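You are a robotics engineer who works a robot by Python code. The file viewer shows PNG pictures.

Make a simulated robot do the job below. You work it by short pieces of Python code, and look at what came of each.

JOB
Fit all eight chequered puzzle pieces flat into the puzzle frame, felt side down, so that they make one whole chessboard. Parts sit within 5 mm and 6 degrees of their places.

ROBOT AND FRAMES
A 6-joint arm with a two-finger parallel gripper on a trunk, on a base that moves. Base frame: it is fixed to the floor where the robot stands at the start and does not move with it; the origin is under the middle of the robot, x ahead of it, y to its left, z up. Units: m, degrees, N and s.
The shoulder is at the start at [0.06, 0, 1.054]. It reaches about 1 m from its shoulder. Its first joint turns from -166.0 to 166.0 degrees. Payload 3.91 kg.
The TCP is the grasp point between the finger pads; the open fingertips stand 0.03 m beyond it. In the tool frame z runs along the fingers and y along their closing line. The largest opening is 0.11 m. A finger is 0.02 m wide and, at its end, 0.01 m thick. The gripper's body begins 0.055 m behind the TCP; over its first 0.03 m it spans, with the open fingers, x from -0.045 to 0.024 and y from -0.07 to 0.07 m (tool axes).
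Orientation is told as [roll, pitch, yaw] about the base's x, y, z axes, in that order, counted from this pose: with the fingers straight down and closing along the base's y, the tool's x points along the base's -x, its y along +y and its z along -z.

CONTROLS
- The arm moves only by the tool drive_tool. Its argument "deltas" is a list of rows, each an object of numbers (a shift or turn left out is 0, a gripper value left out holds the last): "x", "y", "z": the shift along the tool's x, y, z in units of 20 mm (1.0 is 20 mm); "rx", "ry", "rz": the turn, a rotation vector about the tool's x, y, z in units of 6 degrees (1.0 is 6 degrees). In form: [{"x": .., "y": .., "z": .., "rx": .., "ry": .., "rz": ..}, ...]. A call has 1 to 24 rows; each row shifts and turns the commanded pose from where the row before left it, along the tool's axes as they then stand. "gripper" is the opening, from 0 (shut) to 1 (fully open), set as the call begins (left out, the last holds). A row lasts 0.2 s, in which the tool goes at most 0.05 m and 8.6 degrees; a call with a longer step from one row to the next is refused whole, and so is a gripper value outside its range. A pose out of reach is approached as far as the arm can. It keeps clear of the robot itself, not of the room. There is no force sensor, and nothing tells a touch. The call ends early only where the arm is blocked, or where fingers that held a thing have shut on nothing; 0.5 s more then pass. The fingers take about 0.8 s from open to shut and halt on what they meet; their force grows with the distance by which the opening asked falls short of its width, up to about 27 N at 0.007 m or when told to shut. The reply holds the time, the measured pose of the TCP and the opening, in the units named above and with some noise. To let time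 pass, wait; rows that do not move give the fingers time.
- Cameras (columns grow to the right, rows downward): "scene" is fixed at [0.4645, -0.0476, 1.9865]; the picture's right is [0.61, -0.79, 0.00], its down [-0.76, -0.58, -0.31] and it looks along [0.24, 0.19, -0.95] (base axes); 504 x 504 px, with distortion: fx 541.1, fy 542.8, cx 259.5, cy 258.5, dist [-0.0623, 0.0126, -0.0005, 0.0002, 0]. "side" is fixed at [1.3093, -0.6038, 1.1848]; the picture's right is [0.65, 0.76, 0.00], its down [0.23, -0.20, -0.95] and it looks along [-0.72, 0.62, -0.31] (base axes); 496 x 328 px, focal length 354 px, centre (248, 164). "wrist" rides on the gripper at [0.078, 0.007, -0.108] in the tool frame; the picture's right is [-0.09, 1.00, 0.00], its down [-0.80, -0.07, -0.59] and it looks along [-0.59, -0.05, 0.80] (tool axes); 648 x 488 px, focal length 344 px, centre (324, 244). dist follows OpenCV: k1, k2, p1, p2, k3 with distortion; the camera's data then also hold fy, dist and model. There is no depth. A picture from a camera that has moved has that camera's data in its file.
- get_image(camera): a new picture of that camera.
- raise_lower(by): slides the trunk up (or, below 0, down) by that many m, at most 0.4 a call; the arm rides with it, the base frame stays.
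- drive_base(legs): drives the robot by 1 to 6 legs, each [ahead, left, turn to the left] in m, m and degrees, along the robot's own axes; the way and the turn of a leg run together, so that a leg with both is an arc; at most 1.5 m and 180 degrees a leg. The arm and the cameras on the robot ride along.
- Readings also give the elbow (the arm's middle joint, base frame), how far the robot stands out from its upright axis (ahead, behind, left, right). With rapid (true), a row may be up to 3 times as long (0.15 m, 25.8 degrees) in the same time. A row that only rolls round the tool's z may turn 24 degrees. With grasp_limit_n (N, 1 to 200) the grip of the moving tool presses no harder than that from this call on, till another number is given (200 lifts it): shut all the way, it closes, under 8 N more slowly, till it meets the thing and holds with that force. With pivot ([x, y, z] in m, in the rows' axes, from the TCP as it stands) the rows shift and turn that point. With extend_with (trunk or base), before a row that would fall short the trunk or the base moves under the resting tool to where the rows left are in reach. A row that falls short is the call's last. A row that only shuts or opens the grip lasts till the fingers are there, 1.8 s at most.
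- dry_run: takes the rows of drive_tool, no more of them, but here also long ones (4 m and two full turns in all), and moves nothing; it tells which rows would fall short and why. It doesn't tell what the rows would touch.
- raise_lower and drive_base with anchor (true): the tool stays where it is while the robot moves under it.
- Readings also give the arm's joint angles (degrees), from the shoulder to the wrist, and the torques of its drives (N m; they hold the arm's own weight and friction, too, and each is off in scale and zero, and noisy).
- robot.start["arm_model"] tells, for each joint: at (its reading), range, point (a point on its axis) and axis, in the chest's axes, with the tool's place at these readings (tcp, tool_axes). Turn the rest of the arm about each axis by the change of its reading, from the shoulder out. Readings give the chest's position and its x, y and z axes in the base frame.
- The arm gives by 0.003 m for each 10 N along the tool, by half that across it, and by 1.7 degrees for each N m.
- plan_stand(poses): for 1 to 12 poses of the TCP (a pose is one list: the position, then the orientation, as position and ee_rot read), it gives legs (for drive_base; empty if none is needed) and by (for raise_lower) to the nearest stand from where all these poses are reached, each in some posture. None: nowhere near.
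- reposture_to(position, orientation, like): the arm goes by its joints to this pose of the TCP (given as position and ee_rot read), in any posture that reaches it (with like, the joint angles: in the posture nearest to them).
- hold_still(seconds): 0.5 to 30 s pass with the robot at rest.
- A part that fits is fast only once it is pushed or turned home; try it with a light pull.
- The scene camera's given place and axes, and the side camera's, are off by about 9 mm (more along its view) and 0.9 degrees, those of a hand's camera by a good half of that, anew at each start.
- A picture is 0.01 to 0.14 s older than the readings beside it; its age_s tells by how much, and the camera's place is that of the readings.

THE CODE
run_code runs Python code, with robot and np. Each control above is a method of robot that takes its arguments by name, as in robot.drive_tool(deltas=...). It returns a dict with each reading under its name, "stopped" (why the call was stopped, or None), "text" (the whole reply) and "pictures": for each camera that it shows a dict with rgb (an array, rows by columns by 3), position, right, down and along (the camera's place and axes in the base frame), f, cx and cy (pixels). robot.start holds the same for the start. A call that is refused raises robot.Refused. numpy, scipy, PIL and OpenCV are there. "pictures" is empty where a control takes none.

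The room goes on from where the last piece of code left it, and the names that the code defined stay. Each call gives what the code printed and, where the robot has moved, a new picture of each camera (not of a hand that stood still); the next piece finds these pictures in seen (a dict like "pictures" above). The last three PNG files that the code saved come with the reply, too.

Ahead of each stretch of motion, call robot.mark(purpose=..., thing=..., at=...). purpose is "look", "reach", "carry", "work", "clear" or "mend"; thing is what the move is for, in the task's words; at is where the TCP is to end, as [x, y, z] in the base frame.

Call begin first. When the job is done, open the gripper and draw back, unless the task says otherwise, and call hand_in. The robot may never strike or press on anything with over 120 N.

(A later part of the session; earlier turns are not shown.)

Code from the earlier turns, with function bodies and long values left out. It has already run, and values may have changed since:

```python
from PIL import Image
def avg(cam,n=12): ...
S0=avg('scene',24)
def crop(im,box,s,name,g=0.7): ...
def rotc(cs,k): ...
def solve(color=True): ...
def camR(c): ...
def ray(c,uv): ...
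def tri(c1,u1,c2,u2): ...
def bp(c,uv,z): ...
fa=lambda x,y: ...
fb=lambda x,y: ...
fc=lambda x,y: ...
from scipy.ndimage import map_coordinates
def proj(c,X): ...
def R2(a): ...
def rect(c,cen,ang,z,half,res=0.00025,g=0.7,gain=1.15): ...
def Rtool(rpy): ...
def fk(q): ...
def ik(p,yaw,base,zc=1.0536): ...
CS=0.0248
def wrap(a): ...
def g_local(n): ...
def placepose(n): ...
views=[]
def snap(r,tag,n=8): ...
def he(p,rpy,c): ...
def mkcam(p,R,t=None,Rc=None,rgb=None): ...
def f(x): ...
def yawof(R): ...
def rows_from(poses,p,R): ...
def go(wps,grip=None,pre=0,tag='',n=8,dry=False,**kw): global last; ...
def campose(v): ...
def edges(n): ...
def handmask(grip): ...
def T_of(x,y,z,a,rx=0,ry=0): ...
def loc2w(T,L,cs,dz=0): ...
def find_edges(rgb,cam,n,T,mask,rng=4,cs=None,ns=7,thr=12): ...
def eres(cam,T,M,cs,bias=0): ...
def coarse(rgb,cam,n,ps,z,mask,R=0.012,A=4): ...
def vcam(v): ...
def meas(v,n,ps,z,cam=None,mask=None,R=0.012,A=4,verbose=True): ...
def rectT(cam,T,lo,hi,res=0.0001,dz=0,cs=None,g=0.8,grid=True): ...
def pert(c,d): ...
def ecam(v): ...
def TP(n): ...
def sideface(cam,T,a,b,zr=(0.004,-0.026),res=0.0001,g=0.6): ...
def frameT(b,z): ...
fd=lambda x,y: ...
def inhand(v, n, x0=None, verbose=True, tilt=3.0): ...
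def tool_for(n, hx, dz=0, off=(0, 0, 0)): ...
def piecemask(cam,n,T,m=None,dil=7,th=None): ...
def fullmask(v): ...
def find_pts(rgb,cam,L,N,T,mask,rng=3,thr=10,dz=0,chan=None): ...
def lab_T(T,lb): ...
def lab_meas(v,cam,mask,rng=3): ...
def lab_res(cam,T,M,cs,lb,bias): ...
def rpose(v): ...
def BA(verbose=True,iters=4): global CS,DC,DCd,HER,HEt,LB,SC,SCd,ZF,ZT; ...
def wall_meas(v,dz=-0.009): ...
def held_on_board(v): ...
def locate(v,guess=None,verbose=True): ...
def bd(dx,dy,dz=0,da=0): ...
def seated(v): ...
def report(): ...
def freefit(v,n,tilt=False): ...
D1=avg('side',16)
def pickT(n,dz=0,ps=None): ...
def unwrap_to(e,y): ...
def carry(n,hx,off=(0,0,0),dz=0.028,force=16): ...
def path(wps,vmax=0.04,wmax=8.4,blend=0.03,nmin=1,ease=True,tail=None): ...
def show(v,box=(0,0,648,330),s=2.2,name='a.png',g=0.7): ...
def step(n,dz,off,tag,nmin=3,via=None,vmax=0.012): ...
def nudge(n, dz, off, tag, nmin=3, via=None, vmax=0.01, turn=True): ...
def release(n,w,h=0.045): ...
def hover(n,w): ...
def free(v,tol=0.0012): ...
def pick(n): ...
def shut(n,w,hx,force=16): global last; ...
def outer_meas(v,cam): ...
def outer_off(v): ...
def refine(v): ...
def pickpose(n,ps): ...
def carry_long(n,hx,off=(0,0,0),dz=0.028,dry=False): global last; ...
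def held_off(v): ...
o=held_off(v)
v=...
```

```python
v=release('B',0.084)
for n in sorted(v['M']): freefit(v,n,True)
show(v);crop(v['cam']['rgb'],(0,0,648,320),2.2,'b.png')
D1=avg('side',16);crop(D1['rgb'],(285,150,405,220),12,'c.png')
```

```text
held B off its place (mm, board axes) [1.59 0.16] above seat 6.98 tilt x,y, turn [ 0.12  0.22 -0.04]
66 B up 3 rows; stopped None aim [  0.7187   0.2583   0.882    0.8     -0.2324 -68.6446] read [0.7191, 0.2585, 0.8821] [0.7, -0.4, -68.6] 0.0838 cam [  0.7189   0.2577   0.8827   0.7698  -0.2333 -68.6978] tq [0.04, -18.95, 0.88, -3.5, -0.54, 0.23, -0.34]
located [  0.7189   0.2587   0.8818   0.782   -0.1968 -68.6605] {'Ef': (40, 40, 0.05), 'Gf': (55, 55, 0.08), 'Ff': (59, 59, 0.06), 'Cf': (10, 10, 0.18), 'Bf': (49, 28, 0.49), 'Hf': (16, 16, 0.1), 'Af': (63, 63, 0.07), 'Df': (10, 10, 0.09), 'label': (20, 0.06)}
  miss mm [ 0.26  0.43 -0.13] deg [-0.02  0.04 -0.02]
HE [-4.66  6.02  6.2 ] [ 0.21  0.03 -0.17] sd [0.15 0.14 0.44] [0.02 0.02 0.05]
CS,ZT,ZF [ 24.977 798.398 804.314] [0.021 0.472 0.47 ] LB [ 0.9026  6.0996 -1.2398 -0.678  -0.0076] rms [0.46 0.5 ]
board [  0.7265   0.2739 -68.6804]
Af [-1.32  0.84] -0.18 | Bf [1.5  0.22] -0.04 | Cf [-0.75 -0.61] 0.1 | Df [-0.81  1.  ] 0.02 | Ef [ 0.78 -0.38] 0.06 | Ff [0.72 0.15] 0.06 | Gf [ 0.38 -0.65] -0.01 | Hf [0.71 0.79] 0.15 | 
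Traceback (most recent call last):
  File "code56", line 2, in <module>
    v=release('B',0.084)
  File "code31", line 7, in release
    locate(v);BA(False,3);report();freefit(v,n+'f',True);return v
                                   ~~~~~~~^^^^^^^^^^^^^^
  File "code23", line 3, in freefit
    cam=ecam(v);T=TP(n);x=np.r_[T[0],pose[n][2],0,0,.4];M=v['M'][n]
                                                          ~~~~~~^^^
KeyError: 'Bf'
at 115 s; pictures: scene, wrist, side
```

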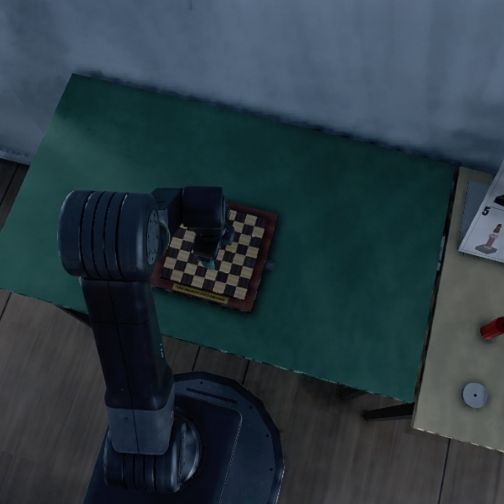

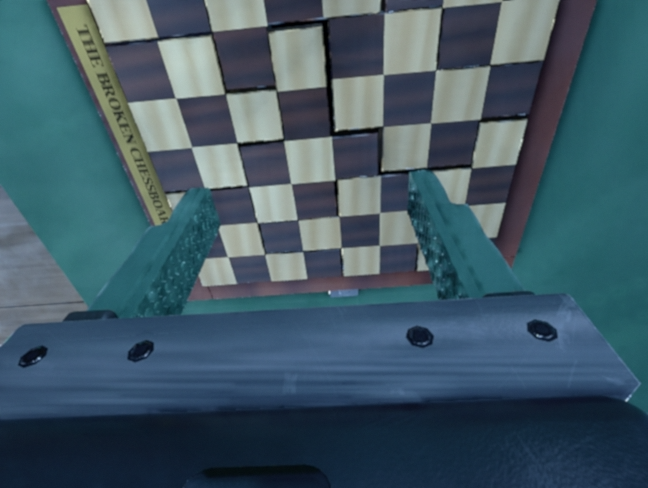

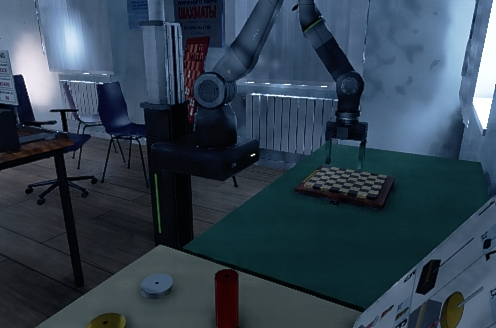

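```python
v=views[-1];cam=ecam(v)
v['M']['Bf']=find_edges(cam['rgb'],cam,'Bf',TP('Bf'),fullmask(v),4,ns=11)
for n in('Af','Bf','Ef','Ff','Gf'): freefit(v,n);freefit(v,n,True)
crop(v['cam']['rgb'],(0,0,648,320),2.2,'b.png')
D1=avg('side',16);crop(D1['rgb'],(285,150,405,220),12,'c.png')
```

```text
Af 63 d [-0.01  0.  ] dz 0.03 [-0.01 -0.   -0.    0.42] 0.082
Af 63 d [0.1 0.1] dz -0.38 [ 0.02 -0.05 -0.47  0.38] 0.08
Bf 77 d [-0.08 -1.16] dz -0.13 [ 0.43 -0.    0.    0.41] 0.067
Bf 77 d [-0.09 -1.15] dz -0.1 [ 0.37 -0.02  0.3   0.42] 0.064
Ef 40 d [-0.03  0.01] dz 0.07 [0.03 0.   0.   0.39] 0.063
Ef 40 d [ 0.11 -0.03] dz -0.15 [-0.14 -0.01  0.53  0.42] 0.059
Ff 59 d [0.12 0.02] dz -0.15 [0.03 0.   0.   0.43] 0.072
Ff 59 d [0.07 0.02] dz -0.08 [0.04 0.17 0.09 0.42] 0.068
Gf 55 d [ 0.05 -0.12] dz -0.23 [-0.03 -0.    0.    0.44] 0.074
Gf 55 d [ 0.08 -0.17] dz -0.36 [-0.06 -0.13  0.26  0.44] 0.069
at 115 s; pictures: b.png, c.png
```

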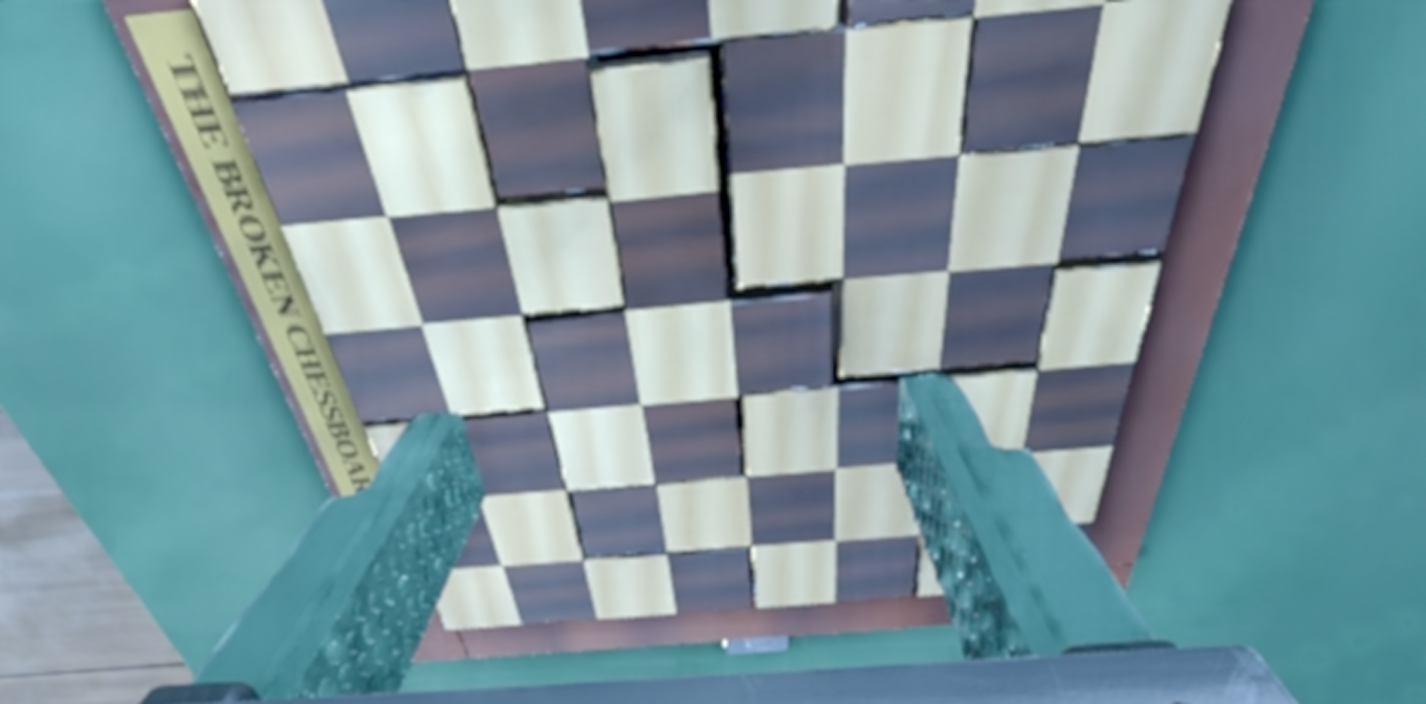

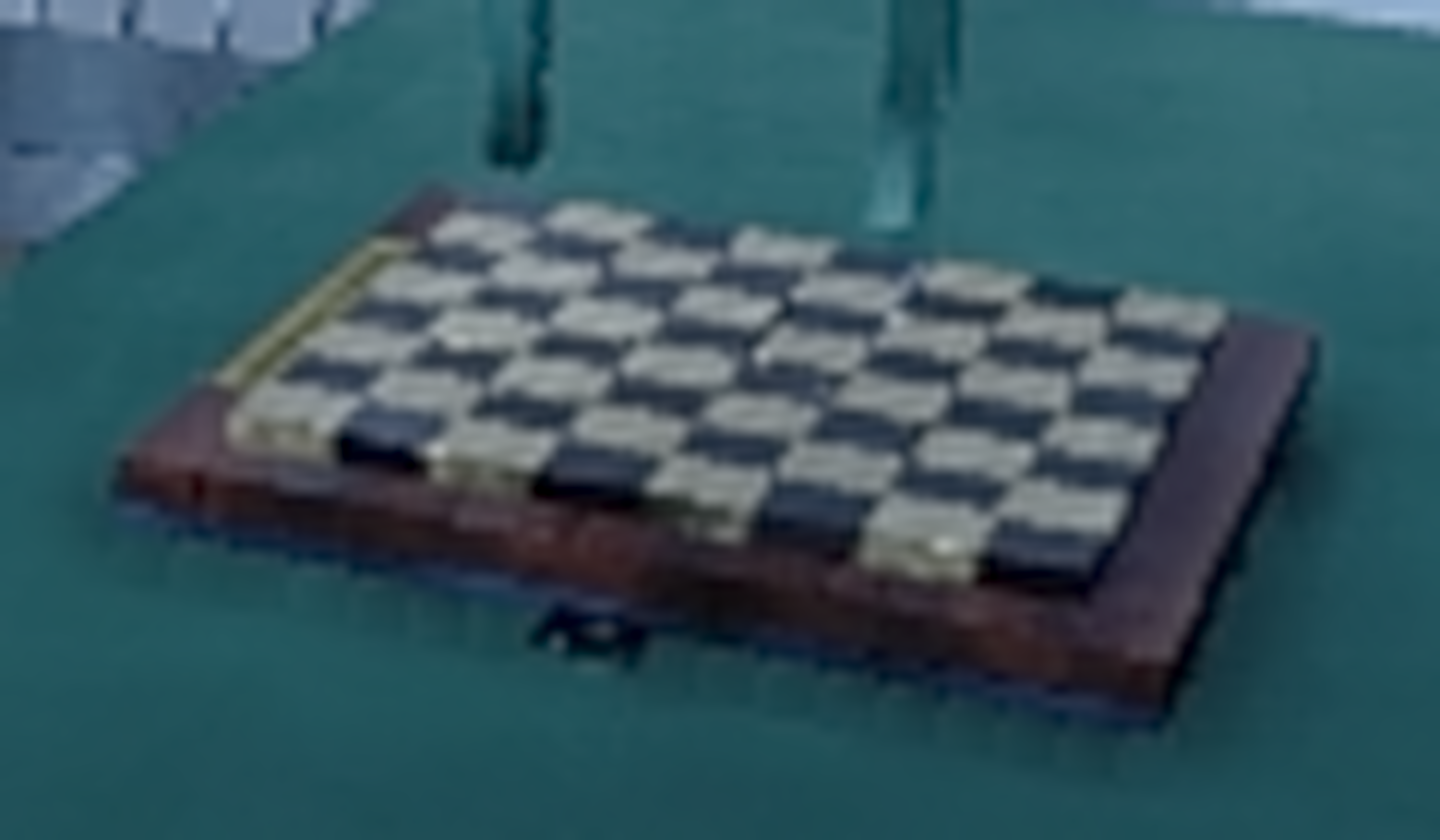

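```python
cur=v['est'];t=np.r_[0.70,0.08,1.0,cur[3:]]
robot.mark(purpose='clear',thing='finished chessboard',at=[0.70,0.08,1.0])
v=go([cur,t],grip=0.11,tag='away')
S1=avg('scene',16);c=dict(SC);c['rgb']=S1['rgb']
Image.fromarray(rectT(c,TP('Xf'),(-2,-2),(9,9),res=0.0003,g=0.65)).save('a.png')
L=np.array([(x,y) for y in range(7,-1,-1) for x in range(8)],float);u=proj(c,loc2w(TP('Xf'),L,CS))
print(map_coordinates(S1['rgb'][...,0],[u[:,1],u[:,0]],order=1).reshape(8,8).round())
Image.fromarray(np.hstack([S0['rgb'],S1['rgb']]).astype(np.uint8)).save('b.png')
```

```text
67 away 8 rows; stopped None aim [  0.7      0.08     1.       0.8202  -0.2285 -68.6473] read [0.6995, 0.079, 1.0003] [0.7, -0.4, -68.7] 0.1094 cam [  0.6989   0.08     1.0007   0.6489  -0.2301 -68.6601] tq [-0.64, -11.95, 0.94, -5.05, -0.73, 0.12, -0.24]
[[ 96.  18.  90.  19.  11.  10.   9.   9.]
 [ 22.  93.  18.  97.  10.  10.  10.   1.]
 [ 89.  17.  93.  13.  10.  10.  13.   2.]
 [ 26. 100.  21.  10.   7.   5.  12.   3.]
 [105.  30.  39.  10.   6.  10.  11.  27.]
 [ 17. 105.  14.  10.  10.   9.   9.  98.]
 [ 88.  40.  30.  34.  30.  42.  74.  23.]
 [ 17.  28.  19.  51.  34.  42.  17.  95.]]
at 118 s; pictures: scene, wrist, side, a.png, b.png
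```

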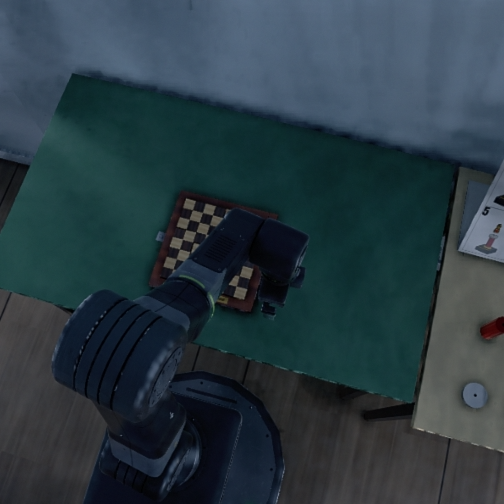

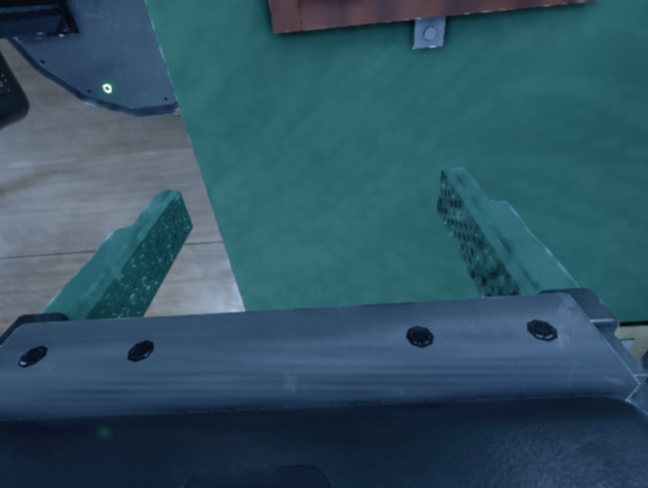

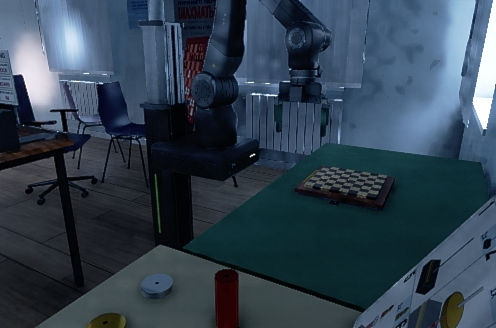

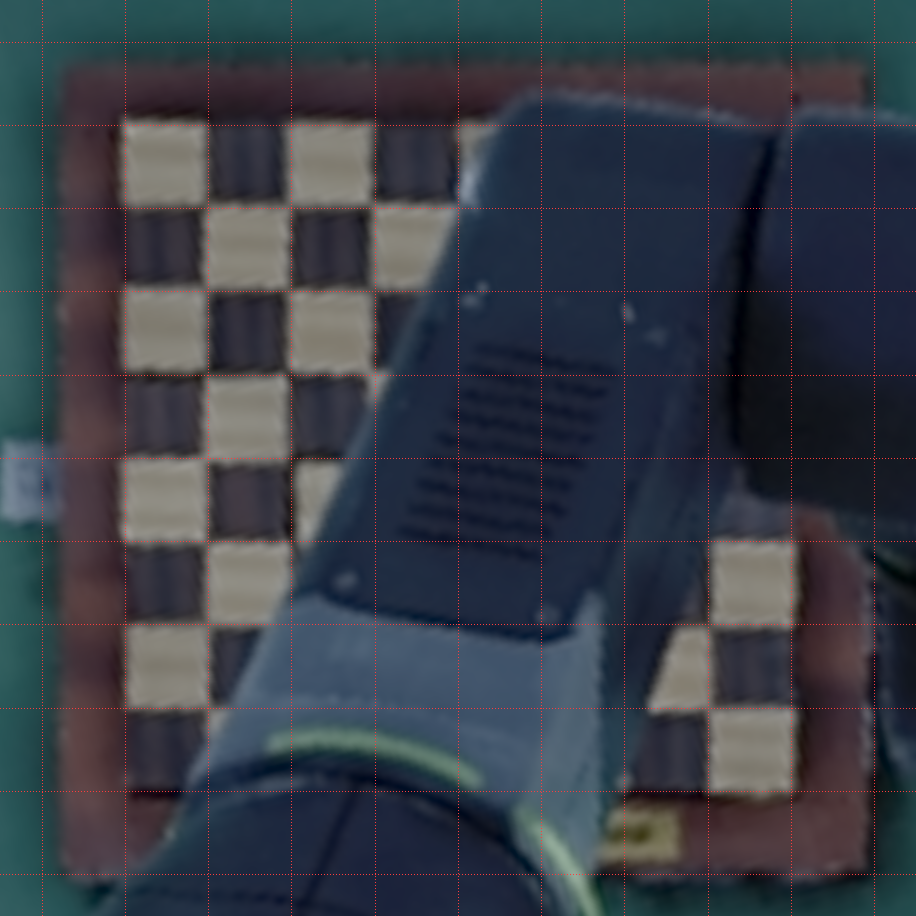

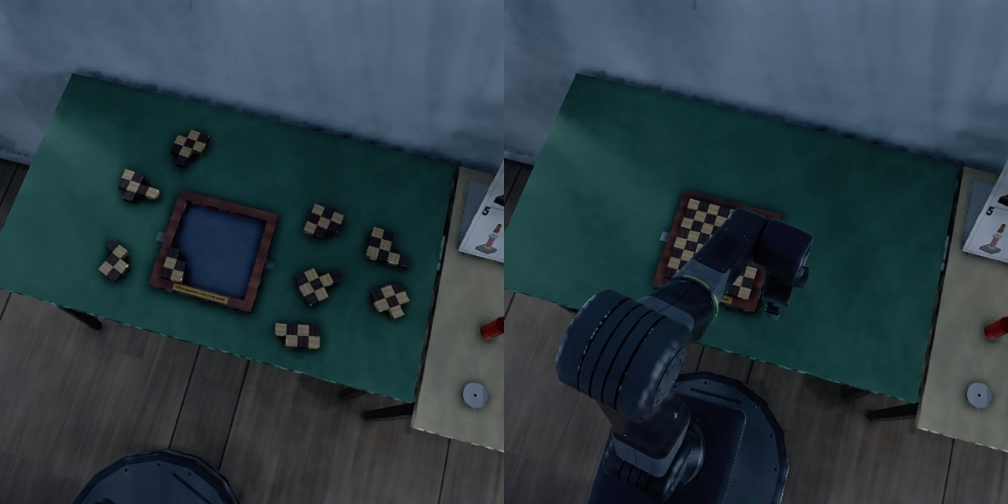

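Request:
hand_in()

```text
Handed in.
```

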